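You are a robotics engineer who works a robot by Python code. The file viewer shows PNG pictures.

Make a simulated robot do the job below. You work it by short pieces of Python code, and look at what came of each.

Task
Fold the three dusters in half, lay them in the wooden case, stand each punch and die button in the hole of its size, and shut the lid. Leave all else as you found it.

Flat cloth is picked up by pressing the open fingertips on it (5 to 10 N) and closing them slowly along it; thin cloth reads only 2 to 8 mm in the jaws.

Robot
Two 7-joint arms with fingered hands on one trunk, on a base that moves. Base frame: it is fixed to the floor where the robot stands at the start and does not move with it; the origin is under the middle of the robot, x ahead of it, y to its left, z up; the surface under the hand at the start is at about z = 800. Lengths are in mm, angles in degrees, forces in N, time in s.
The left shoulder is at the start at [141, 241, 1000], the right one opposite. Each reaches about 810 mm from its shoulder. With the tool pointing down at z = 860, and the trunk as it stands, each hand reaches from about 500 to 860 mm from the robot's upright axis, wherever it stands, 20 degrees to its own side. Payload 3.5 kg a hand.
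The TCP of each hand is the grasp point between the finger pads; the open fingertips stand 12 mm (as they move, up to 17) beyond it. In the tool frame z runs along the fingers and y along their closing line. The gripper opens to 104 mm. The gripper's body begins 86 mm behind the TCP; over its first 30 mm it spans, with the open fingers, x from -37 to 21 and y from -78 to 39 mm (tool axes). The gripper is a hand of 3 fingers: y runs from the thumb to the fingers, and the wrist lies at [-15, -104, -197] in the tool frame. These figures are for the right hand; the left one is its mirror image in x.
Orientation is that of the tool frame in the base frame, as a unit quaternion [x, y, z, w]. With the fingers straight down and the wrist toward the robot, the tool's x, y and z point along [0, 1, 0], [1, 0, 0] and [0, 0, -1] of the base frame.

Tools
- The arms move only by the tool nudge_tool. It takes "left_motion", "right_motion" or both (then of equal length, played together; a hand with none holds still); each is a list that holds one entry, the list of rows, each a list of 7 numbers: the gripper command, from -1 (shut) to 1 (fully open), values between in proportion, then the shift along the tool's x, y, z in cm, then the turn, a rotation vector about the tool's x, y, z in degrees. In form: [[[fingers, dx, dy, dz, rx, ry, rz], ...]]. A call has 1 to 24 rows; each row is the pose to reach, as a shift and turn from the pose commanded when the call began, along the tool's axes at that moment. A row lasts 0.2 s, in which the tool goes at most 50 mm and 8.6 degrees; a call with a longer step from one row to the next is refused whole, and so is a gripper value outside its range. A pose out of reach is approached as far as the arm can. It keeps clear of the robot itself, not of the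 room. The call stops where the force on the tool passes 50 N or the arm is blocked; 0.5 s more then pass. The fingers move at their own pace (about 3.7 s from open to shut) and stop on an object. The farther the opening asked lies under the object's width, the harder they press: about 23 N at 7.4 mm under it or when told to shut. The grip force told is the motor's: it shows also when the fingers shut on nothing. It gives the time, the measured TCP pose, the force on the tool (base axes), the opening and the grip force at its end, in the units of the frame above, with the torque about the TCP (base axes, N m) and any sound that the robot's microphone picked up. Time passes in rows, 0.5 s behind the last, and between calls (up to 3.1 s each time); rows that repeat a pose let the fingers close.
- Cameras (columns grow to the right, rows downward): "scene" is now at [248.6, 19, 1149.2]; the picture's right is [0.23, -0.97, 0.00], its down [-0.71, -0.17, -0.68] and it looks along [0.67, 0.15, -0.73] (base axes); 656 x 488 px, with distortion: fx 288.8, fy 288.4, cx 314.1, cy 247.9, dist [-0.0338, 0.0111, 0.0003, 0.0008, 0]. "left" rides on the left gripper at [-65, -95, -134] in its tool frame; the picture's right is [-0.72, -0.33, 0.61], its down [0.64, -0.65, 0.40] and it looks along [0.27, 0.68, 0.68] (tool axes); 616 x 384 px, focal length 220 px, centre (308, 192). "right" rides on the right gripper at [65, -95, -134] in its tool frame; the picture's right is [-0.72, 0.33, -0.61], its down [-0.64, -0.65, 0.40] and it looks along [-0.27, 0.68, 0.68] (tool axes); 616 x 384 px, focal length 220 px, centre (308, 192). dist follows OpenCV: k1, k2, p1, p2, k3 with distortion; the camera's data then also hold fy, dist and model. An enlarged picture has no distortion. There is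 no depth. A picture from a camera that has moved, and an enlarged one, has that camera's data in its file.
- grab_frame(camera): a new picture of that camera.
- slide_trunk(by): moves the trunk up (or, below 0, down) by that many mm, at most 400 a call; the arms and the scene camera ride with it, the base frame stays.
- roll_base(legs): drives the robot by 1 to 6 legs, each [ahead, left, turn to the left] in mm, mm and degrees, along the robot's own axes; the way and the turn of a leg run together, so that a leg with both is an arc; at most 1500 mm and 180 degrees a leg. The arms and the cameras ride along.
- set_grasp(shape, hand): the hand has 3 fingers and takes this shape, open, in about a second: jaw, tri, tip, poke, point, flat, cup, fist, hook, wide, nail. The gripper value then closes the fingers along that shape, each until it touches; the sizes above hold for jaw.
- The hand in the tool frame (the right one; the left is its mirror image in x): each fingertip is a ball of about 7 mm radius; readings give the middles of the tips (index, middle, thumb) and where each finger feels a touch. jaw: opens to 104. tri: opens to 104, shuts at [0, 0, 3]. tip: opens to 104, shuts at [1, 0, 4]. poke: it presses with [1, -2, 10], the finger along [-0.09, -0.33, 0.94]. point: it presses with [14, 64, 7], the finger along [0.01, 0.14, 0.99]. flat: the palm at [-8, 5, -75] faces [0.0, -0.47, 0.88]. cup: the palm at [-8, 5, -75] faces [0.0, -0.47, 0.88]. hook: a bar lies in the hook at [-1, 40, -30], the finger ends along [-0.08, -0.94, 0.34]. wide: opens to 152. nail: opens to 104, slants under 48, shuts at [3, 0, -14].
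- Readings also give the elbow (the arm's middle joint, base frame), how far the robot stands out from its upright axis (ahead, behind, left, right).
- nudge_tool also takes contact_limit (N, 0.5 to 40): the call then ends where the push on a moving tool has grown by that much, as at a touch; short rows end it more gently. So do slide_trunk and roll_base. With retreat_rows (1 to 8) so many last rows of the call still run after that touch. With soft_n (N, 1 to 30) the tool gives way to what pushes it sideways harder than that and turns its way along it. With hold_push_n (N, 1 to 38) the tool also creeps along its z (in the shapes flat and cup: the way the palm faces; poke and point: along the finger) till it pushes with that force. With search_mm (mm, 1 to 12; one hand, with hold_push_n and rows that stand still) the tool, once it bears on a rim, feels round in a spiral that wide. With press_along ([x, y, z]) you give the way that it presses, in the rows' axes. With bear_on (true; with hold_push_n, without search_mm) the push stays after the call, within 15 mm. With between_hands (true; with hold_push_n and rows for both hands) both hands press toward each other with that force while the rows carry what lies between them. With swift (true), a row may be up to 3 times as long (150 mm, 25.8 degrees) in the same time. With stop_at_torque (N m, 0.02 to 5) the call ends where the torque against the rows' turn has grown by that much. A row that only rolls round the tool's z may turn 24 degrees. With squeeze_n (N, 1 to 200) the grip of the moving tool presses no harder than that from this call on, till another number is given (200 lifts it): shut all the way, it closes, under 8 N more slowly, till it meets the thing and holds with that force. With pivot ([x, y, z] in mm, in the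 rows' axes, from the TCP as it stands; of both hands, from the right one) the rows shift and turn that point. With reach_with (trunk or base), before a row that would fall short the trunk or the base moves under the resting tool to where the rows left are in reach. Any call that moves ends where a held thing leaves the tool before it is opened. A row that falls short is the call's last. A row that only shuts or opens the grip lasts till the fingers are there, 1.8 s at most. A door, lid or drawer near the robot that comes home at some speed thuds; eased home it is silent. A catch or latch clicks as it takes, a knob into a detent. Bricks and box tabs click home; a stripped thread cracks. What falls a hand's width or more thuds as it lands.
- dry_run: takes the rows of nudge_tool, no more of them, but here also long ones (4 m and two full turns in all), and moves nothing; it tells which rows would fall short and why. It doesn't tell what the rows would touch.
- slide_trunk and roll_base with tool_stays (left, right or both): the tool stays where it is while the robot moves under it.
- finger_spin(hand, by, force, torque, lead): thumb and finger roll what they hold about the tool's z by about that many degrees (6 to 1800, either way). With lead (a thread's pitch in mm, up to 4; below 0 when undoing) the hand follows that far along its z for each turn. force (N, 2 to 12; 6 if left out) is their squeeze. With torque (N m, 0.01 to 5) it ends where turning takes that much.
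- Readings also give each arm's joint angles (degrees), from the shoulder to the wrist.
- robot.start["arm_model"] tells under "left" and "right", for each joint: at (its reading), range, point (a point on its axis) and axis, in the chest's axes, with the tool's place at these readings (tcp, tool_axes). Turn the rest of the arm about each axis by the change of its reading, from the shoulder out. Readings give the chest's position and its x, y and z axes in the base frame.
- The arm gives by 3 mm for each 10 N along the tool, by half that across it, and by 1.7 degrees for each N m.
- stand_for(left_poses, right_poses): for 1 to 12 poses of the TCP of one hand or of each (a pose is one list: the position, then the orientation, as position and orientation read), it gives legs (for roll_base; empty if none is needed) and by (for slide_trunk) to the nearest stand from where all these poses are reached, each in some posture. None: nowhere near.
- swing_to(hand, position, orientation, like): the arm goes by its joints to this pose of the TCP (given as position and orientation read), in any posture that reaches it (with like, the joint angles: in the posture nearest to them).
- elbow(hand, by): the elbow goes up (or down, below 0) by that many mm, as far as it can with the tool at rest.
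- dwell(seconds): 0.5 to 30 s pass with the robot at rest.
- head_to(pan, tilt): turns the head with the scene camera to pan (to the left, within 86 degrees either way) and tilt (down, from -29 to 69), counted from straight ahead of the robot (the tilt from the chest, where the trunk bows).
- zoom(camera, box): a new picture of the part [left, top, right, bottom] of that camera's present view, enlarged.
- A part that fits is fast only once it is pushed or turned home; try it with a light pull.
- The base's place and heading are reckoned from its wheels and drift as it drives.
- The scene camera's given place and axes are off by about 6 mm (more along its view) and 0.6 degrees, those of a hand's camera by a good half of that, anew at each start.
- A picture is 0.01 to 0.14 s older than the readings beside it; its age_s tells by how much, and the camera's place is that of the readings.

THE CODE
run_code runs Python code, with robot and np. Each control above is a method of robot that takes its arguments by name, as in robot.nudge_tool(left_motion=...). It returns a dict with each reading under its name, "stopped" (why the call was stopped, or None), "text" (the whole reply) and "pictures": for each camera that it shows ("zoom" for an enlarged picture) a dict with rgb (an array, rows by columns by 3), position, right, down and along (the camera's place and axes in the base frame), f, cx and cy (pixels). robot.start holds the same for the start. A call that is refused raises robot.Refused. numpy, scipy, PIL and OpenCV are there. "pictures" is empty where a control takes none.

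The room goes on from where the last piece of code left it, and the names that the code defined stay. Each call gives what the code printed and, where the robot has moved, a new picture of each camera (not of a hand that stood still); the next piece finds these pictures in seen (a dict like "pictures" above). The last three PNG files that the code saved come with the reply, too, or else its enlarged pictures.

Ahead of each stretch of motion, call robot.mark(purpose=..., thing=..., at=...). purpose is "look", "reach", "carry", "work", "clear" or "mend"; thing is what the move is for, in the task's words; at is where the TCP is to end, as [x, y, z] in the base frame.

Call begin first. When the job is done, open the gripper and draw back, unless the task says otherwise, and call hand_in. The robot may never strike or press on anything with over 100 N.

Request:
begin()

```text
The code runs in /workdir/runs/start0.
time: 0.0
left_position: [509.6, 235.6, 1029.1]
left_orientation: [0.707, 0.707, 0.0, 0.0]
left_force: [0.0, 0.0, 0.0]
left_wrist_torque: [0.0, 0.0, 0.0]
left_gripper_width: 103.7
left_grasp_force: 0.1
left_shape: jaw
left_fingertips: [[-6.9, 58.1, 3.4], [11.3, 59.1, 4.1], [0.1, -59.2, 2.1]]
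left_joint angles: [141.2, 56.9, -78.9, 118.0, 90.4, -97.1, 60.8]
left_elbow: [299.0, 478.0, 1103.0]
right_position: [409.6, -247.3, 1039.8]
right_orientation: [0.706, 0.708, 0.0, 0.0]
right_force: [0.0, 0.0, 0.0]
right_wrist_torque: [0.0, 0.0, 0.0]
right_gripper_width: 103.7
right_grasp_force: 0.1
right_shape: jaw
right_fingertips: [[6.2, 57.6, 3.1], [-11.2, 58.9, 4.1], [-0.8, -59.8, 2.4]]
right_joint angles: [154.2, 65.7, -77.6, 132.0, -74.7, 101.9, -111.8]
right_elbow: [244.0, -504.0, 1109.0]
trunk travel left (down, up): [-101.0, 653.0]
robot x, y, heading: [-0.0, 2.4, -0.1]
stands out: [590.0, 240.0, 540.0, 570.0]
chest position: [122.0, 0.0, 1006.6]
chest axes: [[0.9409, 0.0, -0.3387], [0.0, 1.0, 0.0], [0.3387, 0.0, 0.9409]]
head pan, tilt: [13.1, 46.9]
at 0 s; pictures: scene, right, left
```

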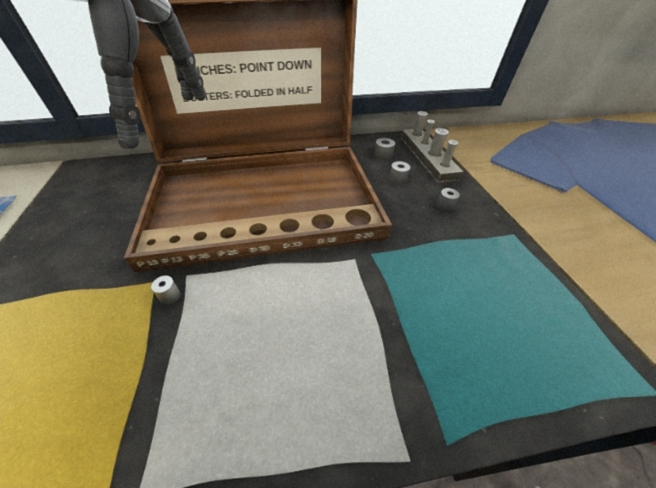

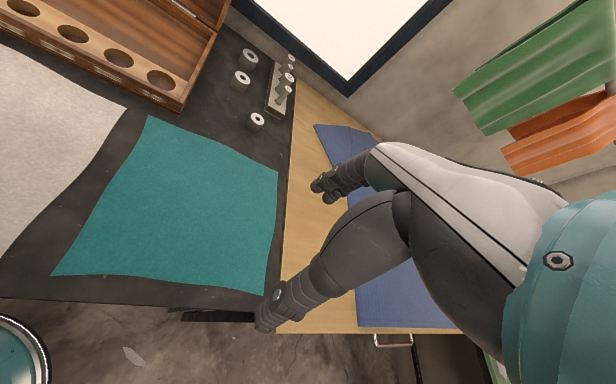

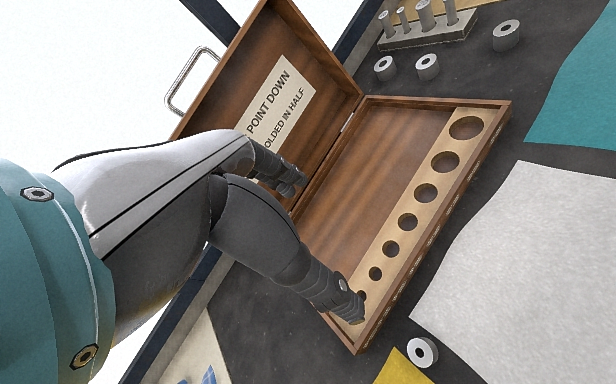

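```python
import pickle, json
from PIL import Image
print(robot.start.keys())
for k,v in robot.start['pictures'].items():
    print(k,{a:(b if a!='rgb' else b.shape) for a,b in v.items()})
print(robot.start['arm_model'])
z1=robot.zoom('scene',[120,180,400,300]) if False else robot.zoom(camera='scene',box=[120,170,400,310])
z2=robot.zoom(camera='scene',box=[360,95,500,215])
z3=robot.zoom(camera='scene',box=[120,0,380,180])
print({a:(b if a!='rgb' else b.shape) for a,b in z1['pictures']['zoom'].items()})
```

```text
dict_keys(['stopped', 'text', 'time', 'left_position', 'left_orientation', 'left_force', 'left_wrist_torque', 'left_gripper_width', 'left_grasp_force', 'left_shape', 'left_fingertips', 'left_joint angles', 'left_elbow', 'right_position', 'right_orientation', 'right_force', 'right_wrist_torque', 'right_gripper_width', 'right_grasp_force', 'right_shape', 'right_fingertips', 'right_joint angles', 'right_elbow', 'trunk travel left (down, up)', 'robot x, y, heading', 'stands out', 'chest position', 'chest axes', 'head pan, tilt', 'pictures', 'arm_model'])
scene {'position': array([ 248.6,   19. , 1149.2]), 'right': array([ 0.2263, -0.9741,  0.    ]), 'down': array([-0.7106, -0.1651, -0.6839]), 'along': array([ 0.6662,  0.1547, -0.7296]), 'f': 288.8, 'cx': 314.1, 'cy': 247.9, 'fy': 288.4, 'dist': array([-0.0338,  0.0111,  0.0003,  0.0008,  0.    ]), 'model': 'radial', 'age_s': 0.033, 'rgb': (488, 656, 3)}
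right {'position': array([ 313.4, -182.2, 1173.2]), 'right': array([ 0.3269, -0.719 ,  0.6134]), 'down': array([-0.6526, -0.6411, -0.4038]), 'along': array([ 0.6835, -0.2684, -0.6789]), 'f': 219.8, 'cx': 308.0, 'cy': 192.0, 'age_s': 0.027, 'rgb': (384, 616, 3)}
left {'position': array([ 414.2,  170.7, 1162. ]), 'right': array([-0.328 , -0.7184, -0.6136]), 'down': array([-0.6524,  0.6419, -0.4028]), 'along': array([ 0.6832,  0.2682, -0.6792]), 'f': 219.8, 'cx': 308.0, 'cy': 192.0, 'age_s': 0.037, 'rgb': (384, 616, 3)}
{'left': {'at': [141.23, 56.92, -78.92, 118.03, 90.35, -97.11, 60.78], 'range': [[-66.0, 170.0], [-23.0, 147.0], [-147.0, 147.0], [2.0, 144.0], [-164.0, 164.0], [-115.0, 115.0], [-172.0, 172.0]], 'point': [[20.0, 173.5, 0.0], [20.0, 240.5, 0.0], [50.9, 316.3, 38.5], [133.5, 477.9, 150.2], [161.5, 414.7, 213.4], [192.1, 250.6, 302.8], [238.1, 250.6, 272.6]], 'axis': [[0.0, -1.0, 0.0], [-0.7797, 0.0, 0.6261], [-0.3417, -0.838, -0.4255], [0.866, -0.1049, -0.4889], [-0.1616, 0.8665, -0.4722], [-0.4785, -0.4873, -0.7305], [-0.8365, -0.0002, 0.548]], 'slides': [False, False, False, False, False, False, False], 'tcp': [357.1, 235.6, 152.5], 'tool_axes': [[0.0004, 1.0, 0.0009], [0.9411, -0.0007, 0.3383], [0.3383, 0.0007, -0.9411]]}, 'right': {'at': [154.16, 65.65, -77.62, 131.96, -74.73, 101.94, -111.81], 'range': [[-66.0, 170.0], [-23.0, 147.0], [-147.0, 147.0], [2.0, 144.0], [-164.0, 164.0], [-115.0, 115.0], [-172.0, 172.0]], 'point': [[20.0, -173.5, 0.0], [20.0, -240.5, 0.0], [36.3, -323.0, 33.6], [79.8, -503.7, 137.6], [89.6, -434.5, 199.9], [94.3, -262.5, 278.8], [140.3, -262.5, 248.7]], 'axis': [[0.0, -1.0, 0.0], [0.9, 0.0, -0.4358], [0.1797, -0.9111, 0.371], [-0.9642, -0.0884, 0.2498], [0.0248, 0.9085, 0.417], [-0.5085, 0.3706, -0.7772], [0.8369, 0.0007, -0.5473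]], 'slides': [False, False, False, False, False, False, False], 'tcp': [259.4, -247.3, 128.7], 'tool_axes': [[-0.0011, 1.0, -0.0004], [0.9408, 0.0012, 0.339], [0.339, 0.0, -0.9408]]}}
{'position': array([ 248.6,   19. , 1149.2]), 'right': array([ 0.2263, -0.9741,  0.    ]), 'down': array([-0.7106, -0.1651, -0.6839]), 'along': array([ 0.6662,  0.1547, -0.7296]), 'f': 667.6, 'cx': 456.4, 'cy': 263.0, 'age_s': 0.033, 'rgb': (489, 656, 3)}
at 0 s; pictures: 002_zoom.png, 003_zoom.png, 004_zoom.png
```

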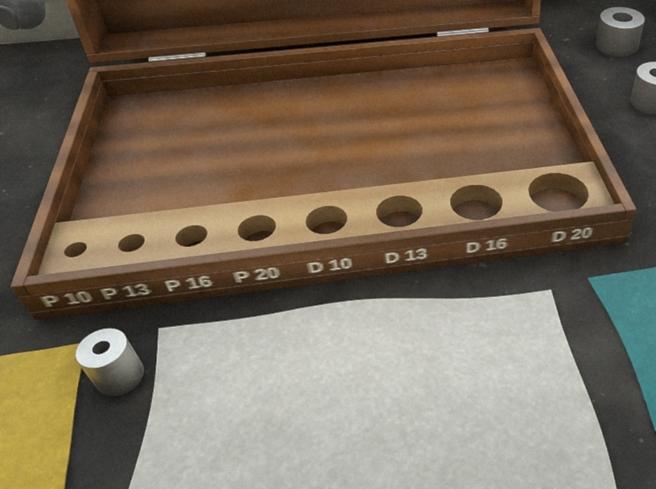

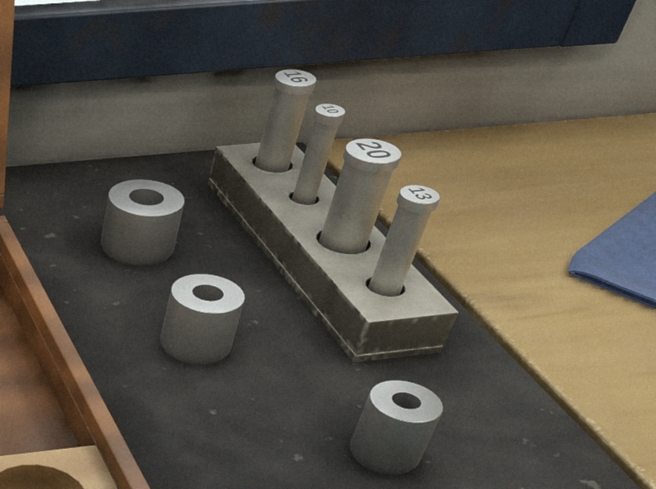

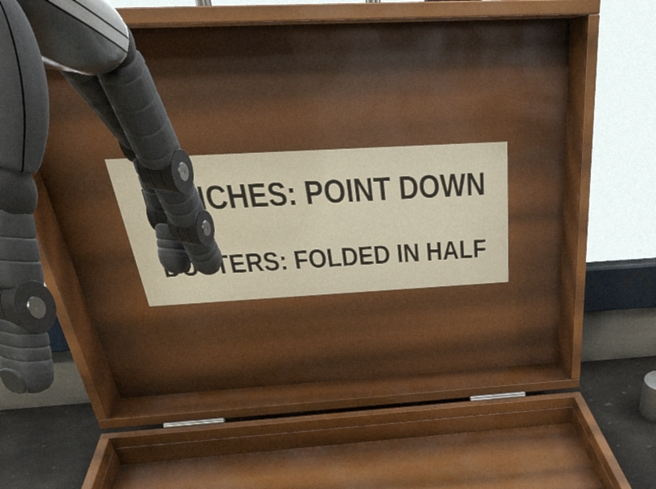

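```python
import cv2
from scipy.spatial.transform import Rotation as Rot
np.set_printoptions(precision=1,suppress=True,linewidth=160)
def ray(p,u,v):
    if 'dist' in p and p['dist'] is not None:
        K=np.array([[p['f'],0,p['cx']],[0,p.get('fy',p['f']),p['cy']],[0,0,1]])
        x,y=cv2.undistortPoints(np.array([[[u,v]]],float),K,np.array(p['dist'],float))[0,0]
    else:
        x=(u-p['cx'])/p['f'];y=(v-p['cy'])/p['f']
    d=np.array(p['along'])+x*np.array(p['right'])+y*np.array(p['down'])
    return np.array(p['position'],float),d/np.linalg.norm(d)
def onz(p,u,v,z):
    o,d=ray(p,u,v);return o+d*(z-o[2])/d[2]
def proj(p,X):
    X=np.array(X,float)-np.array(p['position'])
    c=np.array([X@p['right'],X@p['down'],X@p['along']])
    x,y=c[:2]/c[2]
    if 'dist' in p and p['dist'] is not None:
        k1,k2,p1,p2,k3=p['dist'];r2=x*x+y*y;s=1+k1*r2+k2*r2*r2+k3*r2**3
        x,y=x*s+2*p1*x*y+p2*(r2+2*x*x),y*s+p1*(r2+2*y*y)+2*p2*x*y
    return np.array([p['cx']+p['f']*x,p['cy']+p.get('fy',p['f'])*y])
def tri(obs):
    A=np.zeros((3,3));b=np.zeros(3);rs=[]
    for p,u,v in obs:
        o,d=ray(p,u,v);M=np.eye(3)-np.outer(d,d);A+=M;b+=M@o;rs.append((o,M))
    X=np.linalg.solve(A,b)
    return X,np.array([np.linalg.norm(M@(X-o)) for o,M in rs])
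def Z(cam,box):
    return robot.zoom(camera=cam,box=[int(b) for b in box])['pictures']['zoom']
S0=robot.start['pictures']
zs1,zs2,zs3=[z['pictures']['zoom'] for z in (z1,z2,z3)]
zl1=Z('left',[320,80,540,370])
zl2=Z('left',[360,0,540,100])
zr1=Z('right',[215,35,315,145])
```

```text
at 0 s; pictures: 005_zoom.png, 006_zoom.png, 007_zoom.png
```

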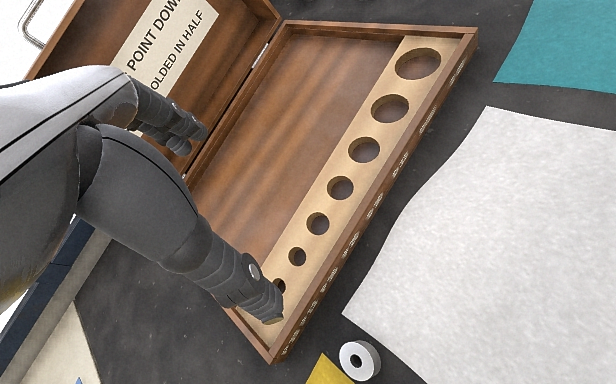

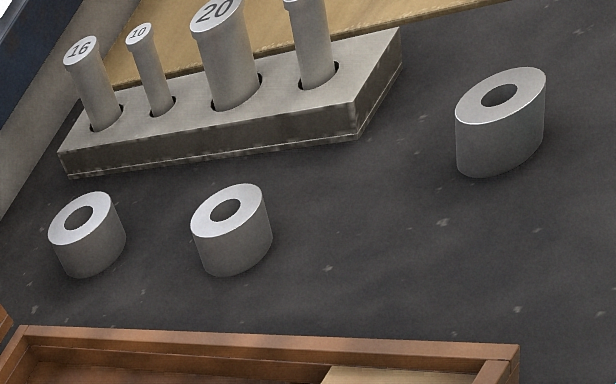

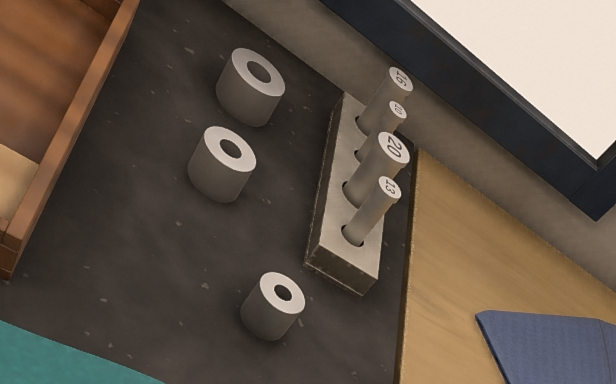

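```python
pts={'A':[(zs2,146,197),(zl2,79,217),(zr1,258,72)],
'B':[(zs2,208,293),(zl2,226,209),(zr1,230,148)],
'C':[(zs2,406,401),(zl2,500,95),(zr1,282,292)],
'D':[(zs1,101,347),(zl1,357,361)],
'p16':[(zs2,295,77),(zl2,80,50),(zr1,401,79)],
'p10':[(zs2,330,110),(zl2,139,33),(zr1,397,109)],
'p20':[(zs2,374,151),(zl2,216,10),(zr1,394,147)],
'p13':[(zs2,419,194),(zr1,389,188)],
'hD20':[(zs1,558,191),(zl1,418,63),(S0['right'],161,80)],
'hD16':[(zs1,476,202),(zl1,390,108),(S0['right'],118,57)],
'hD13':[(zs1,399,211),(zl1,364,150),(S0['right'],72,33)],
'hD10':[(zs1,327,220),(zl1,340,187),(S0['right'],25,10)],
'hP20':[(zs1,257,228),(zl1,317,223)],
'hP16':[(zs1,191,236),(zl1,297,256)],
'cFR':[(zs1,636,210),(zl1,479,27)],
'cFL':[(zs1,11,285),(zl1,272,364)],
'cBR':[(zs1,541,30),(zl1,283,20)],
'whiteFR':[(zs1,551,290),(zl1,487,106),(S0['right'],127,107)],
'whiteFL':[(zs1,159,327),(zl1,342,315)],
'tealFL':[(zs1,589,277),(zl1,494,81),(S0['right'],148,116)],
'tealFR':[(S0['scene'],514,234),(S0['right'],277,171)],
'tealNR':[(S0['scene'],655,394),(S0['right'],264,296)],
'tealNL':[(S0['scene'],447,445),(S0['right'],51,274)],
}
for k,o in pts.items(): print(k,*tri(o))
```

```text
A [882.2  -1.  840.8] [3.1 1.6 1.9]
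B [789.3 -37.3 839.9] [2.7 1.4 1.6]
C [ 718.6 -126.6  838.4] [2.6 1.2 1.6]
D [422.6 264.6 840.2] [1.9 1.9]
p16 [956.3 -72.7 883.7] [3.6 1.6 2. ]
p10 [915.7 -89.6 883.7] [3.  1.4 1.8]
p20 [ 872.1 -109.6  883. ] [2.8 1.3 1.6]
p13 [ 840.6 -128.4  876.3] [1.8 1.8]
hD20 [623.5  28.2 831.8] [2.6 1.5 1.9]
hD16 [599.1  84.  832.4] [2.  1.8 1.3]
hD13 [577.7 135.1 831.9] [1.7 1.6 1.4]
hD10 [560.2 181.7 828.3] [2.7 2.4 2.4]
hP20 [541.1 225.7 831.8] [1.9 1.9]
hP16 [523.7 265.5 831.8] [2.2 2.2]
cFR [604.1 -24.4 844. ] [1.2 1.2]
cFL [449.  340.2 844.6] [2.5 2.5]
cBR [844.9  74.4 840.1] [1.5 1.5]
whiteFR [549.9  21.7 808.5] [1.8 1.1 0.9]
whiteFL [460.1 261.2 811.9] [1. 1.]
tealFL [566.2  -2.8 807. ] [3.1 1.5 3.2]
tealFR [ 666.2 -234.8  809. ] [1.7 1.7]
tealNR [ 434.3 -345.6  792.4] [2.3 2.3]
tealNL [ 328.2 -101.6  800.3] [0.9 0.9]
at 0 s; pictures: none, as the robot has not moved
```

```python
robot.mark(purpose='look',thing='yellow duster and case',at=[510,236,1029])
r=robot.head_to(pan=48,tilt=55)
print(r['text'])
S1=r['pictures']
print(S1.keys())
```

```text
time: 1.4
left_position: [509.6, 235.6, 1029.1]
left_orientation: [0.707, 0.707, 0.0, 0.0]
left_force: [-0.1, 0.1, 0.0]
left_wrist_torque: [-0.01, -0.01, 0.0]
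left_gripper_width: 103.7
left_grasp_force: 0.1
left_shape: jaw
left_fingertips: [[-6.9, 58.1, 3.4], [11.3, 59.1, 4.1], [0.1, -59.2, 2.1]]
left_joint angles: [141.2, 56.9, -78.9, 118.0, 90.3, -97.1, 60.8]
left_elbow: [299.0, 478.0, 1103.0]
right_position: [409.6, -247.3, 1039.8]
right_orientation: [0.706, 0.708, 0.0, 0.0]
right_force: [-0.1, 0.0, 0.0]
right_wrist_torque: [-0.01, -0.01, -0.01]
right_gripper_width: 103.7
right_grasp_force: 0.0
right_shape: jaw
right_fingertips: [[6.2, 57.6, 3.1], [-11.2, 58.9, 4.1], [-0.8, -59.8, 2.4]]
right_joint angles: [154.2, 65.7, -77.6, 132.0, -74.7, 101.9, -111.8]
right_elbow: [244.0, -504.0, 1109.0]
trunk travel left (down, up): [-101.0, 653.0]
robot x, y, heading: [-0.0, 2.4, -0.1]
stands out: [590.0, 240.0, 540.0, 570.0]
chest position: [122.0, 0.0, 1006.6]
chest axes: [[0.9409, 0.0, -0.3387], [0.0, 1.0, 0.0], [0.3387, 0.0, 0.9409]]
head pan, tilt: [48.0, 55.0]
dict_keys([])
at 1 s; pictures: scene
```

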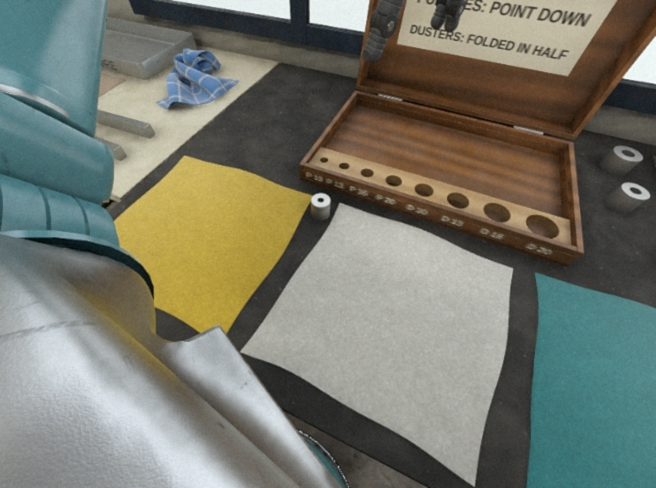

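```python
S1=dict(seen)
sc1=S1['scene']
print({a:(b if a!='rgb' else b.shape) for a,b in sc1.items()})
def projN(p,X):
    X=X-np.array(p['position'])
    c=np.stack([X@p['right'],X@p['down'],X@p['along']],-1)
    x=c[...,0]/c[...,2];y=c[...,1]/c[...,2]
    if 'dist' in p and p['dist'] is not None:
        k1,k2,p1,p2,k3=p['dist'];r2=x*x+y*y;s=1+k1*r2+k2*r2*r2+k3*r2**3
        x,y=x*s+2*p1*x*y+p2*(r2+2*x*x),y*s+p1*(r2+2*y*y)+2*p2*x*y
    u=p['cx']+p['f']*x;v=p['cy']+p.get('fy',p['f'])*y
    u=np.where(c[...,2]>0,u,-1)
    return u,v
def top(p,z,xr,yr,s=1.0,grid=50,ang=0,org=(0,0)):
    # picture: up = +a, left=+b ; (a,b) frame turned by ang about org
    xs=np.arange(xr[1],xr[0],-1/s);ys=np.arange(yr[1],yr[0],-1/s)
    A,B=np.meshgrid(xs,ys,indexing='ij')
    c,sn=np.cos(np.radians(ang)),np.sin(np.radians(ang))
    X=np.stack([org[0]+c*A-sn*B,org[1]+sn*A+c*B,np.full_like(A,z)],-1)
    u,v=projN(p,X)
    im=cv2.remap(np.ascontiguousarray(p['rgb']),u.astype(np.float32),v.astype(np.float32),cv2.INTER_CUBIC)
    if grid:
        ov=im.copy()
        for x in range(int(np.ceil(xr[0]/grid))*grid,int(xr[1])+1,grid):
            r=int(round((xr[1]-x)*s));cv2.line(ov,(0,r),(im.shape[1],r),(255,0,0),1)
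        for y in range(int(np.ceil(yr[0]/grid))*grid,int(yr[1])+1,grid):
            q=int(round((yr[1]-y)*s));cv2.line(ov,(q,0),(q,im.shape[0]),(255,0,0),1)
        im=cv2.addWeighted(im,0.7,ov,0.3,0)
        for x in range(int(np.ceil(xr[0]/grid))*grid,int(xr[1])+1,grid):
            r=int(round((xr[1]-x)*s));cv2.putText(im,str(x),(2,r-2),0,0.4,(255,255,0),1)
        for y in range(int(np.ceil(yr[0]/grid))*grid,int(yr[1])+1,grid):
            q=int(round((yr[1]-y)*s));cv2.putText(im,str(y),(q+2,12),0,0.4,(255,255,0),1)
    return im
def save(im,n): Image.fromarray(im).save(n)
save(top(S0['scene'],805,(50,1000),(-500,650),1,ang=22.6),'a.png')
save(top(sc1,805,(50,1000),(-500,650),1,ang=22.6),'b.png')
```

```text
{'position': array([ 217.4,   56.1, 1137.9]), 'right': array([ 0.7, -0.7,  0. ]), 'down': array([-0.5, -0.6, -0.6]), 'along': array([ 0.4,  0.4, -0.8]), 'f': 288.8, 'cx': 314.1, 'cy': 247.9, 'fy': 288.4, 'dist': array([-0.,  0.,  0.,  0.,  0.]), 'model': 'radial', 'age_s': 0.039, 'rgb': (488, 656, 3)}
at 1 s; pictures: a.png, b.png
```

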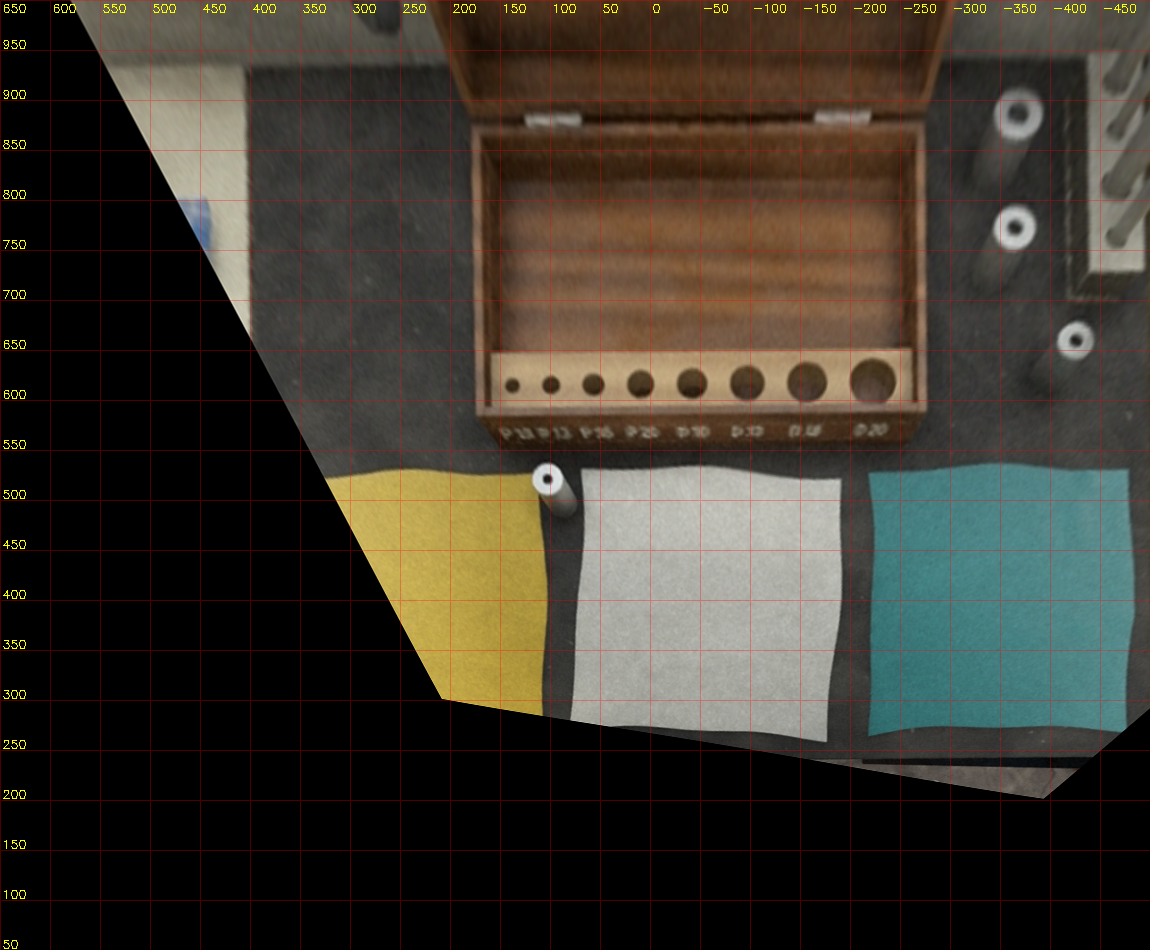

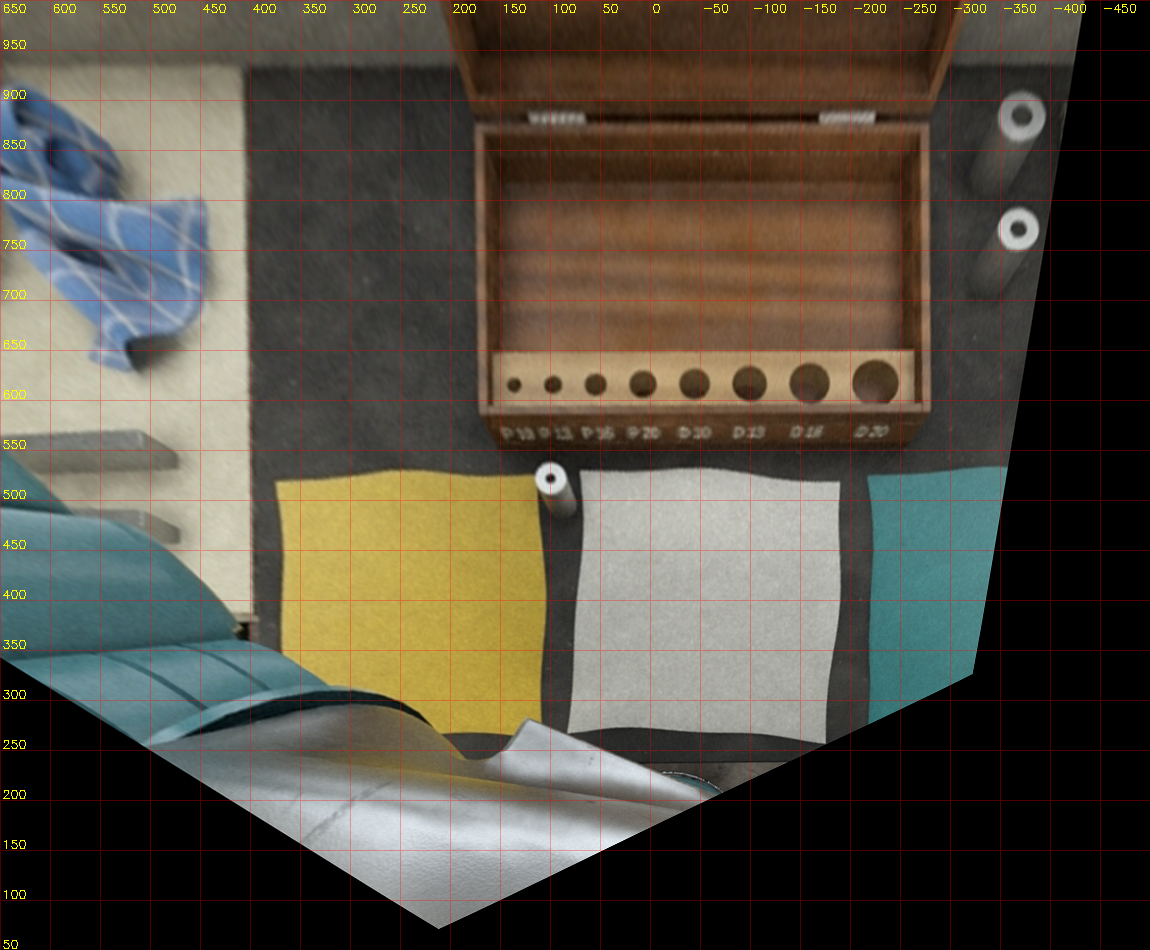

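```python
from scipy.optimize import least_squares
AM=robot.start['arm_model']
ANG=22.6
def Rz(d): return Rot.from_euler('z',d,degrees=True).as_matrix()
RT=Rz(ANG)
def T2B(p): return RT@np.array(p,float)
def B2T(p): return RT.T@np.array(p,float)
RD=np.array([[0,1,0],[1,0,0],[0,0,-1]],float).T
def ori(yaw=0,pitch=0,roll=0):
    # table frame; pitch>0: fingers point forward; roll>0: fingers point to the left
    return RT@Rz(yaw)@Rot.from_euler('y',-pitch,degrees=True).as_matrix()@Rot.from_euler('x',roll,degrees=True).as_matrix()@RD
def fk(h,q,full=False):
    m=AM[h];R=np.eye(3);t=np.zeros(3);P=[]
    for i in range(7):
        ax=np.array(m['axis'][i]);ax=ax/np.linalg.norm(ax);pt=np.array(m['point'][i])
        P.append(R@pt+t)
        Ri=Rot.from_rotvec(ax*np.radians(q[i]-m['at'][i])).as_matrix()
        t=t+R@(pt-Ri@pt);R=R@Ri
    p=R@np.array(m['tcp'])+t;A=R@np.array(m['tool_axes']).T
    return (p,A,P) if full else (p,A)
CH0=(np.array(robot.start['chest position']),np.array(robot.start['chest axes']).T)
def chest_at(a,b,hd=0,dz=0,ch=CH0):
    R=Rz(ANG+hd);return (T2B([a,b,0])+R@(ch[0]+[0,-ch[0][1],dz]),R@ch[1])
def ik(h,p,A,ch,q0=None,w=0.02):
    m=AM[h];lo,hi=np.array(m['range']).T
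    q0=np.array(m['at'] if q0 is None else q0,float)
    pc=ch[1].T@(np.array(p)-ch[0]);Ac=ch[1].T@A
    def f(q):
        x,B=fk(h,q)
        return np.r_[x-pc,Rot.from_matrix(Ac@B.T).as_rotvec()*300,w*(q-q0)]
    s=least_squares(f,np.clip(q0,lo+2.1,hi-2.1),bounds=(lo+2,hi-2))
    e=f(s.x);el=ch[0]+ch[1]@fk(h,s.x,True)[2][3]
    return s.x,np.linalg.norm(e[:6]),B2T(el)
for h in('left','right'):
    p,A=fk(h,robot.start[h+'_joint angles']);print(CH0[0]+CH0[1]@p,np.round(CH0[1]@A,2))
for a0 in (-40,-80,-120):
    ch=chest_at(a0,-50)
    print('stand',a0)
    for nm,a,b,z,pt in [('white',398,-55,818,0),('teal',398,-350,818,0),('yel',398,238,818,0),('up',398,-55,1000,0),('case1',790,-45,960,15),('case2',650,-45,830,20)]:
        for h,s in(('left',1),('right',-1)):
            q,e,el=ik(h,T2B([a,b+s*105,z]),ori(0,pt),ch)
            print(nm,h,q,round(e,1),el)
```

```text
[ 509.6  235.4 1029.1] [[ 0.  1. -0.]
 [ 1. -0. -0.]
 [-0. -0. -1.]]
[ 409.5 -247.3 1040. ] [[-0.  1.  0.]
 [ 1.  0.  0.]
 [ 0.  0. -1.]]
stand -40
white left [119.5  32.7 -94.3 142.   62.  -96.7 108.5] 11.2 [ 366.7  329.2 1043.2]
white right [ 118.    34.9  -92.7  142.  -118.1   97.1  -74.1] 15.6 [ 362.2 -439.3 1036. ]
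teal left [114.4 -21.  -90.   90.2  59.3 -99.7 108.3] 12.9 [ 371.3   55.7 1021.7]
teal right [ 133.2  107.8 -105.3  137.7 -108.9   68.3 -147. ] 0.0 [  43.6 -586.2  966.7]
yel left [ 126.4  106.  -100.   139.4   70.2  -66.8   37. ] 0.0 [ 48.3 488.2 979. ]
yel right [ 114.5  -21.   -90.1   90.8 -120.4  101.   -71.2] 3.6 [ 371.2 -155.6 1022.1]
up left [145.6  35.3 -79.7 128.8  95.3 -98.1  93.8] 0.0 [ 310.7  341.7 1157.6]
up right [149.4  37.9 -83.6 129.8 -83.3  94.8 -87.7] 0.0 [ 295.6 -453.1 1165.3]
case1 left [123.7   7.9 -92.6  41.3  68.3 -57.3  40.7] 0.0 [ 395.   203.9 1071.2]
case1 right [ 125.7    5.9  -99.    39.5 -106.2   55.2 -138.4] 0.0 [ 393.3 -293.3 1078.7]
case2 left [110.9  32.7 -95.1 104.5  33.  -72.2  83.8] 0.0 [ 370.   329.6 1002.3]
case2 right [ 115.1   30.5 -100.5  103.7 -145.3   70.7  -92.2] 0.0 [ 374.3 -419.2 1020.1]
stand -80
white left [116.2  35.7 -92.6 137.5  58.1 -94.5 101. ] 0.0 [ 320.9  343.4 1027.7]
white right [ 120.7   37.8  -97.   138.5 -120.9   90.6  -78.2] 0.0 [ 312.7 -452.7 1044.6]
teal left [113.6 -21.  -90.   82.5  57.5 -96.6 101.5] 6.6 [ 331.6   55.7 1017.9]
teal right [ 130.6   99.3 -105.3  130.8 -109.7   65.  -144.4] 0.0 [  43.7 -592.6  985.2]
yel left [124.   97.8 -99.6 132.4  69.2 -64.7  39.1] 0.0 [ 49.4 493.2 992.1]
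yel right [ 124.4  -21.   -98.3   83.8 -110.7   87.9  -73.3] 0.0 [ 324.5 -155.9 1064.3]
up left [142.   34.9 -81.1 122.5  89.9 -97.3  87.3] 0.0 [ 281.6  339.7 1144. ]
up right [146.   37.3 -85.5 123.4 -88.3  93.7 -93.8] 0.0 [ 267.2 -450.3 1153.7]
case1 left [121.5  -5.6 -88.9  11.4  74.6 -50.4  22.2] 15.7 [ 352.   132.7 1060.5]
case1 right [ 122.3   -6.5  -97.9   11.5  -97.2   49.5 -156.3] 17.5 [ 351.  -227.9 1060.1]
case2 left [110.7  29.2 -95.1  93.5  34.7 -66.   79.4] 0.0 [ 338.1  312.7 1001.9]
case2 right [ 114.7   27.1 -100.5   92.7 -143.4   64.5  -96.7] 0.0 [ 341.6 -402.6 1018.5]
stand -120
white left [115.9  36.  -93.  129.4  57.3 -89.8  94.1] 0.0 [ 280.4  344.5 1026. ]
white right [ 120.3   37.8  -97.6  130.3 -121.5   86.   -84.9] 0.0 [ 273.  -452.8 1042.6]
teal left [113.  -21.  -90.1  74.5  56.4 -92.5  94.7] 4.5 [ 291.7   55.7 1015.2]
teal right [ 127.9   91.4 -104.6  123.2 -109.6   62.2 -143.3] 0.0 [  42.5 -592.7  999.3]
yel left [121.7  90.2 -98.6 124.8  69.2 -62.8  39.6] 0.0 [  48.2  492.2 1001.2]
yel right [ 125.4  -20.8 -101.6   76.5 -108.7   82.1  -79.3] 0.0 [ 284.2 -156.9 1067.5]
up left [139.2  33.8 -82.6 115.3  85.7 -95.6  81. ] 0.0 [ 251.2  334.5 1134. ]
up right [143.3  35.9 -87.3 116.2 -92.2  91.9 -99.9] 0.0 [ 237.6 -444.3 1145.2]
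case1 left [119.9  -4.9 -87.6  11.3  72.2 -46.   22.6] 48.6 [ 314.   136.1 1053.5]
case1 right [ 121.    -5.8  -99.3   11.4  -97.    44.9 -155.8] 50.4 [ 313.2 -231.6 1053.1]
case2 left [110.7  24.7 -95.3  81.2  37.4 -59.5  74.5] 0.0 [ 306.9  290.4 1001.9]
case2 right [ 114.2   22.6 -100.8   80.3 -140.4   57.9 -101.9] 0.0 [ 309.6 -380.5 1016.9]
at 1 s; pictures: none, as the robot has not moved
```

```python
for a0,b0,cb in ((-60,95,238),(-60,95,-55),(-60,-200,-350)):
    ch=chest_at(a0,b0)
    print('stand',a0,b0)
    for nm,a,b,z,pt in [('pick',398,cb,818,0),('case1',780,-45,960,20),('case2',650,-45,830,20)]:
        for h,s in(('left',1),('right',-1)):
            q,e,el=ik(h,T2B([a,b+s*105,z]),ori(0,pt),ch)
            print(nm,h,q,round(e,1),el)
for k,o in pts.items(): print(k,B2T(tri(o)[0]))
zc=Z('scene',[290,70,600,290])
zd=Z('left',[140,0,380,150])
```

```text
stand -60 95
pick left [ 124.2   71.7 -100.1  142.    62.9  -77.3   73.7] 24.3 [ 199.5  613.1 1025.2]
pick right [ 124.     5.1  -97.5  120.4 -114.4   93.5  -64. ] 0.0 [ 375.4 -143.9 1070.4]
case1 left [121.6 -20.  -95.7  11.4  67.  -50.1  42.1] 17.8 [ 349.2  205.4 1053.1]
case1 right [ 124.2   27.2  -96.5   52.8 -109.2   47.5 -144.6] 0.0 [ 354.  -258.2 1066.7]
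case2 left [113.7   5.  -99.2  80.3  37.6 -72.7  88.5] 0.0 [ 383.4  333.6 1016.1]
case2 right [ 112.7   51.7  -97.6  103.5 -142.8   55.2 -108.1] 0.0 [ 290.  -364.6 1006.5]
stand -60 95
pick left [118.9   4.3 -93.7 119.   62.8 -98.3 113.6] 0.0 [ 380.2  329.5 1046.2]
pick right [ 114.8   73.9  -89.9  142.  -117.4   79.1 -109.4] 23.7 [ 191.8 -427.2 1009.5]
case1 left [121.6 -20.  -95.7  11.4  67.  -50.1  42.1] 17.8 [ 349.2  205.4 1053.1]
case1 right [ 124.2   27.2  -96.5   52.8 -109.2   47.5 -144.6] 0.0 [ 354.  -258.2 1066.7]
case2 left [113.7   5.  -99.2  80.3  37.6 -72.7  88.5] 0.0 [ 383.4  333.6 1016.1]
case2 right [ 112.7   51.7  -97.6  103.5 -142.8   55.2 -108.1] 0.0 [ 290.  -364.6 1006.5]
stand -60 -200
pick left [118.9   4.3 -93.7 119.   62.8 -98.3 113.6] 0.0 [ 380.2   34.5 1046.2]
pick right [ 114.8   73.9  -89.9  142.  -117.4   79.1 -109.4] 23.7 [ 191.8 -722.2 1009.5]
case1 left [121.4  28.8 -90.   52.5  67.8 -49.3  32. ] 0.0 [ 353.3  160.6 1055.8]
case1 right [ 121.5  -21.   -95.    11.9 -115.    50.2 -136. ] 23.6 [ 347.  -305.7 1052.2]
case2 left [108.6  53.9 -92.3 103.3  37.6 -55.   67.7] 0.0 [281.5 267.4 994.7]
case2 right [ 117.7    1.3 -104.9   77.3 -138.    69.8  -88.1] 0.0 [ 381.1 -419.4 1034. ]
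A [ 814.1 -340.   840.8]
B [ 714.3 -337.7  839.9]
C [ 614.8 -393.   838.4]
D [491.8  81.9 840.2]
p16 [ 854.9 -434.6  883.7]
p10 [ 811.  -434.6  883.7]
p20 [ 763.  -436.4  883. ]
p13 [ 726.7 -441.6  876.3]
hD20 [ 586.4 -213.6  831.8]
hD16 [ 585.4 -152.6  832.4]
hD13 [585.2 -97.3 831.9]
hD10 [587.  -47.6 828.3]
hP20 [586.3   0.4 831.8]
hP16 [585.5  43.8 831.8]
cFR [ 548.3 -254.6  844. ]
cFL [545.3 141.5 844.6]
cBR [ 808.6 -256.   840.1]
whiteFR [ 516.  -191.3  808.5]
whiteFL [525.2  64.3 811.9]
tealFL [ 521.7 -220.2  807. ]
tealFR [ 524.8 -472.8  809. ]
tealNR [ 268.1 -486.   792.4]
tealNL [ 264.  -219.9  800.3]
at 1 s; pictures: 010_zoom.png, 011_zoom.png
```

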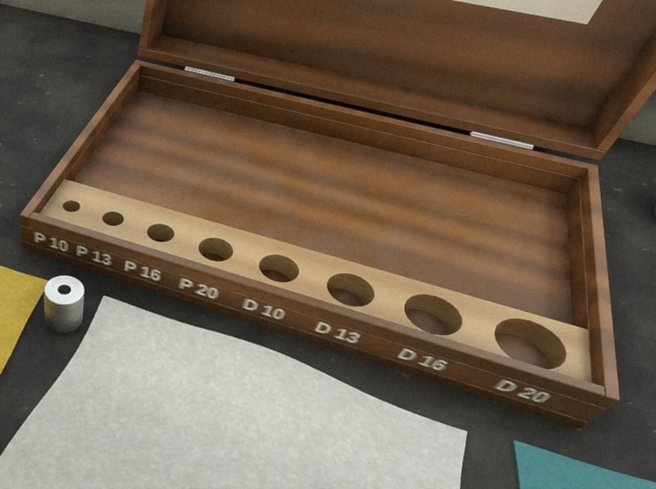

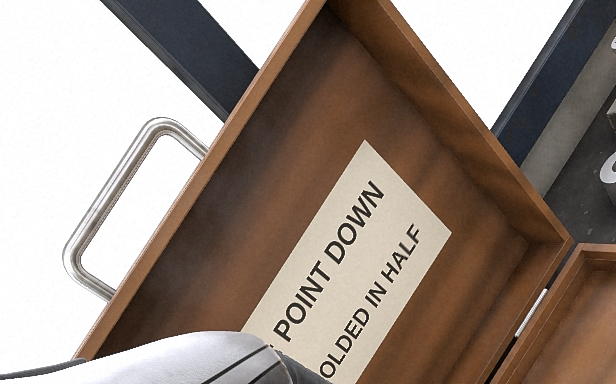

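```python
ST={'r':None}
def upd(r):
    ST['r']=r;return r
def base_pose():
    x,y,h=ST['r']['robot x, y, heading'];t=B2T([x,y,0]);return np.array([t[0],t[1],h-ANG])
def leg_to(a,b,hd=0):
    x,y,h=ST['r']['robot x, y, heading']
    D=Rz(-h)@(T2B([a,b,0])-[x,y,0]);th=ANG+hd-h
    k=1/np.sinc(np.radians(th)/2/np.pi)
    d=Rz(-th/2)@D*k
    return [round(float(d[0]),1),round(float(d[1]),1),round(float(th),2)]
def pose(h):
    r=ST['r'];return np.array(r[h+'_position'],float),Rot.from_quat(r[h+'_orientation']).as_matrix()
def show(r=None,hands=('left','right')):
    r=r or ST['r']
    print('t',r['time'],'stopped',r['stopped'],'base',base_pose(),'chest',r['chest position'], {k:r[k] for k in r if 'sound' in k or 'heard' in k})
    for h in hands:
        p,A=pose(h);e=Rot.from_matrix(RT.T@A@RD.T).as_euler('ZYX',degrees=True)*[1,-1,1]
        print(' ',h,B2T(p),'ypr',e,'F',B2T(r[h+'_force']),'Tq',np.round(B2T(r[h+'_wrist_torque']),2).tolist(),'w',r[h+'_gripper_width'],'g',r[h+'_grasp_force'],'tips',r[h+'_fingertips'],'q',r[h+'_joint angles'])
upd(r)
robot.mark(purpose='reach',thing='white duster',at=T2B([398,-58,860]).tolist())
lg=leg_to(-68,-55);print(lg)
upd(robot.roll_base(legs=[lg]));show()
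upd(robot.head_to(pan=0,tilt=45))
```

```text
[-56.7, -70.1, 22.7]
t 3.1 stopped None base [-69.9 -59.1  -0.2] chest [72.5, -34.1, 1006.6] {}
  left [ 442.7  174.1 1028.9] ypr [-0.3 -0.   0. ] F [ 0.4 -0.5 -0.2] Tq [0.05, 0.04, 0.03] w 103.7 g 0.0 tips [[-6.9, 58.1, 3.4], [11.3, 59.1, 4.1], [0.1, -59.2, 2.1]] q [141.2, 56.9, -78.9, 118.0, 90.3, -97.1, 60.8]
  right [ 340.1 -308.2 1039.7] ypr [-0.2 -0.   0. ] F [ 0.6 -0.4 -0.3] Tq [0.05, 0.05, 0.06] w 103.7 g 0.1 tips [[6.2, 57.6, 3.1], [-11.2, 58.9, 4.1], [-0.8, -59.8, 2.4]] q [154.2, 65.6, -77.6, 132.0, -74.7, 102.0, -111.8]
at 5 s; pictures: scene, right, left
```

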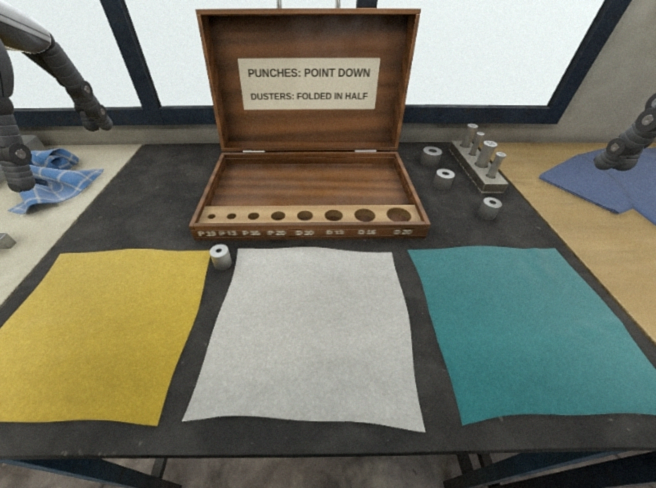

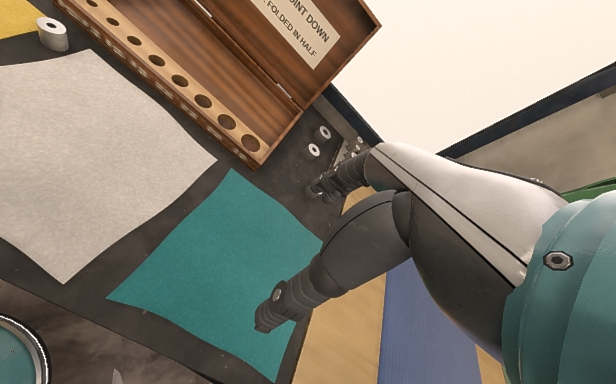

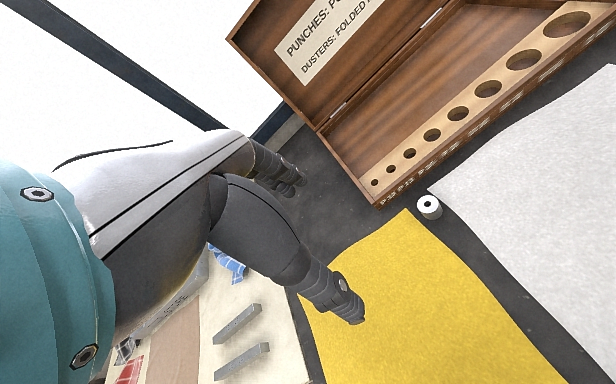

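```python
S2=dict(seen)
sc,lc,rc=S2['scene'],S2['left'],S2['right']
def topT(p,z,ar,br,s=1.0,grid=50): return top(p,z,ar,br,s,grid,ang=ANG)
za=Z('scene',[180,130,440,260]);zb=Z('scene',[180,0,440,170])
for k,o in {'lidTL':[(sc,197,10),(lc,226,39)],'lidTR':[(sc,420,9),(rc,381,27)],
 'wFL':[(sc,238,249),(lc,427,189),(rc,89,49)],'wFR':[(sc,392,253),(rc,217,160)],'wNR':[(sc,426,432),(rc,63,284)],
 'yFR':[(sc,210,251),(lc,406,208)],'yFL':[(sc,59,253),(lc,298,296)],'tFL':[(sc,408,251),(rc,231,168)],'tNL':[(sc,463,424),(rc,106,297)],
 'cFL':[(sc,190,228),(lc,375,205)],'cFR':[(sc,431,225),(rc,261,166)]}.items():
    X,e=tri(o);print(k,B2T(X),e)
im=np.hstack([topT(sc,808,(230,560),(-220,120),1.5),topT(rc,808,(230,560),(-220,120),1.5)])
save(im,'a.png');save(za['rgb'],'b.png');save(zb['rgb'],'c.png')
```

```text
lidTL [ 823.   141.1 1098.2] [0.3 0.3]
lidTR [ 860.7 -257.1 1093.3] [2.7 2.7]
wFL [525.4  64.8 809. ] [1.7 2.1 1.6]
wFR [ 516.3 -191.4  806. ] [1.2 1.2]
wNR [ 256.9 -177.9  804.3] [1.3 1.3]
yFR [517.9 108.7 814.6] [2.6 2.6]
yFL [505.7 354.4 820.9] [0.4 0.4]
tFL [ 523.2 -220.   804.4] [0.6 0.6]
tNL [ 263.9 -219.6  804.2] [1.2 1.2]
cFL [540.4 140.8 844.2] [1.3 1.3]
cFR [ 554.4 -260.3  833.8] [1.9 1.9]
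at 5 s; pictures: a.png, b.png, c.png
```

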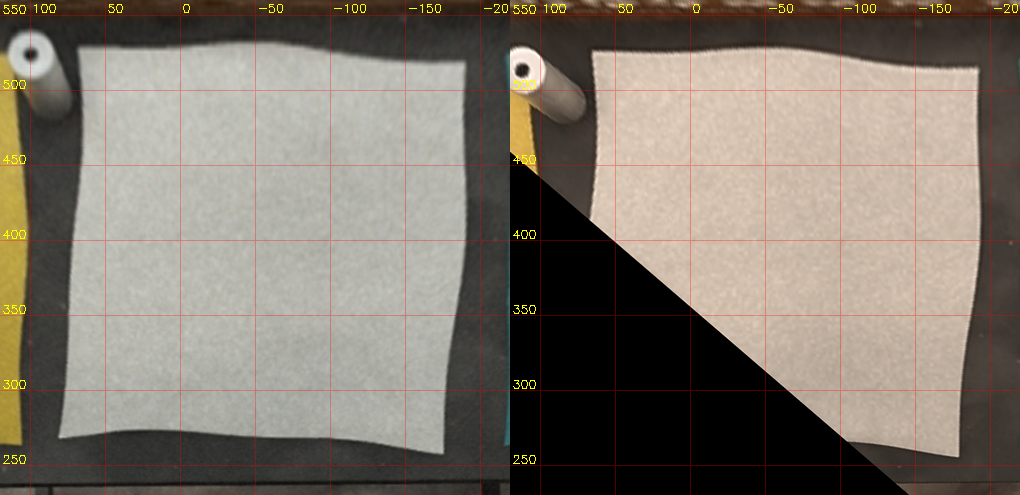

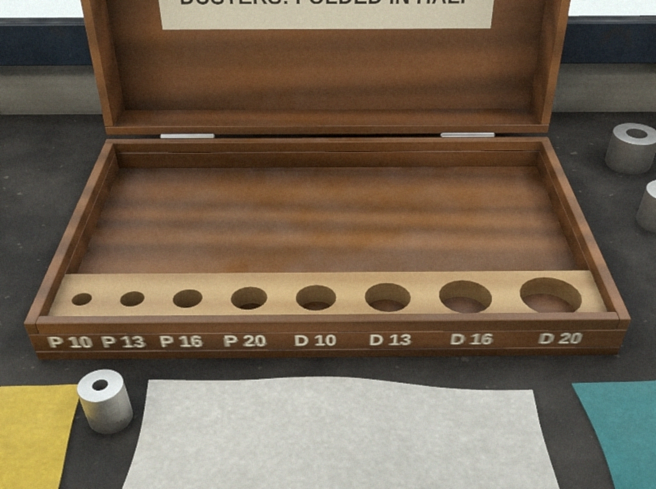

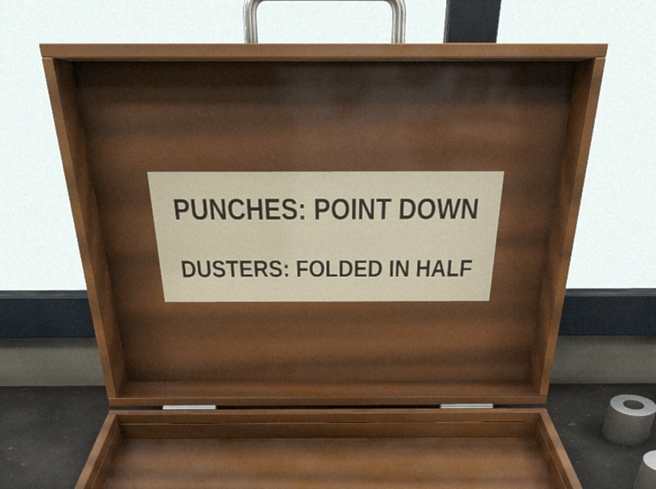

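```python
from scipy.spatial.transform import Slerp
from scipy.interpolate import PchipInterpolator
G={'left':1.0,'right':1.0}
def gv(w): return float(np.clip(w/52-1,-1,1))
def mkrows(h,seq,start=None):
    p0,A0=start or pose(h)
    return [[float(g)]+(A0.T@(p-p0)/10).tolist()+np.degrees(Rot.from_matrix(A0.T@A).as_rotvec()).tolist() for p,A,g in seq]
def curve(h,wps):
    # wps: (pos in table axes, R in base, grip)
    p0,A0=pose(h)
    P=np.array([p0]+[T2B(w[0]) for w in wps]);Rs=Rot.from_matrix([A0]+[w[1] for w in wps]);g=[G[h]]+[w[2] for w in wps]
    return P,Rs,g
def plan(ways,v=42,w=7.5,n=None,ease=True):
    cs={h:curve(h,x) for h,x in ways.items()}
    seg=np.max([np.maximum(np.linalg.norm(np.diff(P,axis=0),axis=1)/v,np.degrees((Rs[:-1].inv()*Rs[1:]).magnitude())/w) for P,Rs,g in cs.values()],axis=0)
    seg=np.maximum(seg,0.3);s=np.r_[0,np.cumsum(seg)]
    N=n or int(np.ceil(s[-1]*(1.25 if ease else 1)))
    while True:
        t=np.arange(1,N+1)/N
        if ease and N>2:
            tt=np.linspace(0,1,400);vel=np.clip(np.minimum(tt,1-tt)/0.22,0.25,1);cum=np.cumsum(vel);cum=(cum-cum[0])/(cum[-1]-cum[0]);t=np.interp(t,tt,cum)
        u=np.clip(t*s[-1],0,s[-1]);out={};ok=True
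        for h,(P,Rs,g) in cs.items():
            pp=PchipInterpolator(s,P)(u) if len(s)>2 else P[0]+np.outer(u/s[-1],P[1]-P[0])
            RR=Slerp(s,Rs)(u);gg=np.interp(u,s,g)
            out[h]=list(zip(pp,RR.as_matrix(),gg))
            allp=np.vstack([P[0],pp]);allr=Rot.concatenate([Rs[0],RR])
            if np.linalg.norm(np.diff(allp,axis=0),axis=1).max()>48.5 or np.degrees((allr[:-1].inv()*allr[1:]).magnitude()).max()>8.3: ok=False
        if ok: return out
        N+=1
def run(seqs,dry=False,quiet=False,**kw):
    n=len(next(iter(seqs.values())))
    if dry:
        idx=np.unique(np.linspace(0,n-1,min(n,24)).round().astype(int))
        r=robot.dry_run(**{h+'_motion':[mkrows(h,[s[i] for i in idx])] for h,s in seqs.items()});print(r['text']);return r
    for i in range(0,n,24):
        r=upd(robot.nudge_tool(**{h+'_motion':[mkrows(h,s[i:i+24])] for h,s in seqs.items()},**kw))
        for h,s in seqs.items(): G[h]=s[i:i+24][-1][2]
        if r['stopped']: break
    if not quiet: show(r,tuple(seqs))
    return r
def go(dry=False,v=42,w=7.5,n=None,ease=True,left=None,right=None,**kw):
    ways={h:x for h,x in(('left',left),('right',right)) if x}
    return run(plan(ways,v,w,n,ease),dry,**kw)
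g70=gv(70)
Wl=[([400,75,930],ori(-2.7),g70),([398,47,840],ori(-2.7),g70)]
Wr=[([380,-195,930],ori(-2.7),g70),([388,-162,840],ori(-2.7),g70)]
r=go(dry=True,left=Wl,right=Wr)
```

```text
every row is in reach
left fingertips at the last pose, as now bent (base frame): [[406.0, 211.0, 837.0], [401.0, 227.0, 836.0], [294.0, 177.0, 838.0]]
right fingertips at the last pose, as now bent (base frame): [[473.0, 25.0, 837.0], [480.0, 9.0, 836.0], [365.0, -20.0, 838.0]]
at 5 s; pictures: scene
```

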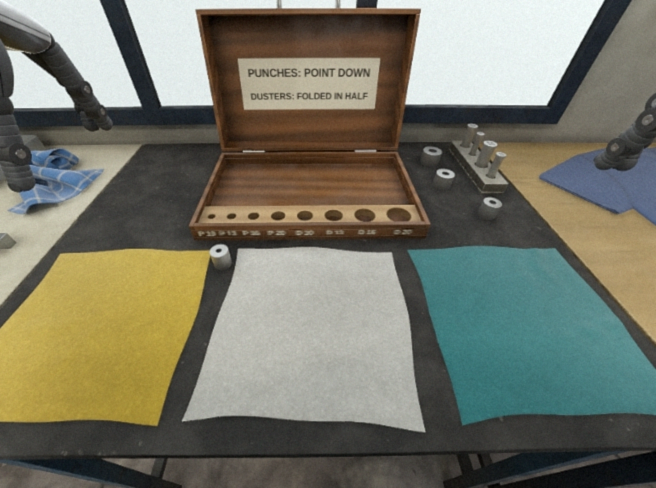

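```python
robot.mark(purpose='reach',thing='white duster',at=T2B([388,-162,820]).tolist())
r=go(left=Wl,right=Wr)
```

```text
t 6.7 stopped None base [-70.1 -59.2  -0.2] chest [71.5, -34.8, 1008.4] {}
  left [397.5  46.7 839.9] ypr [-2.5  0.1  0.3] F [0.  0.3 0.2] Tq [-0.03, 0.02, -0.01] w 68.6 g 0.1 tips [[-6.3, 42.0, 2.9], [10.9, 42.3, 4.4], [0.0, -42.1, 3.2]] q [124.0, 38.0, -95.1, 140.4, 63.5, -90.7, 100.8]
  right [ 387.6 -161.5  839.5] ypr [-2.6 -0.2 -0.1] F [-0.  -0.9 -0.6] Tq [0.12, -0.04, 0.07] w 69.6 g 0.1 tips [[6.6, 41.6, 4.3], [-10.9, 41.2, 3.7], [0.0, -43.1, 3.1]] q [130.5, 33.3, -100.7, 140.4, -113.0, 89.6, -69.5]
at 7 s; pictures: scene, right, left
```

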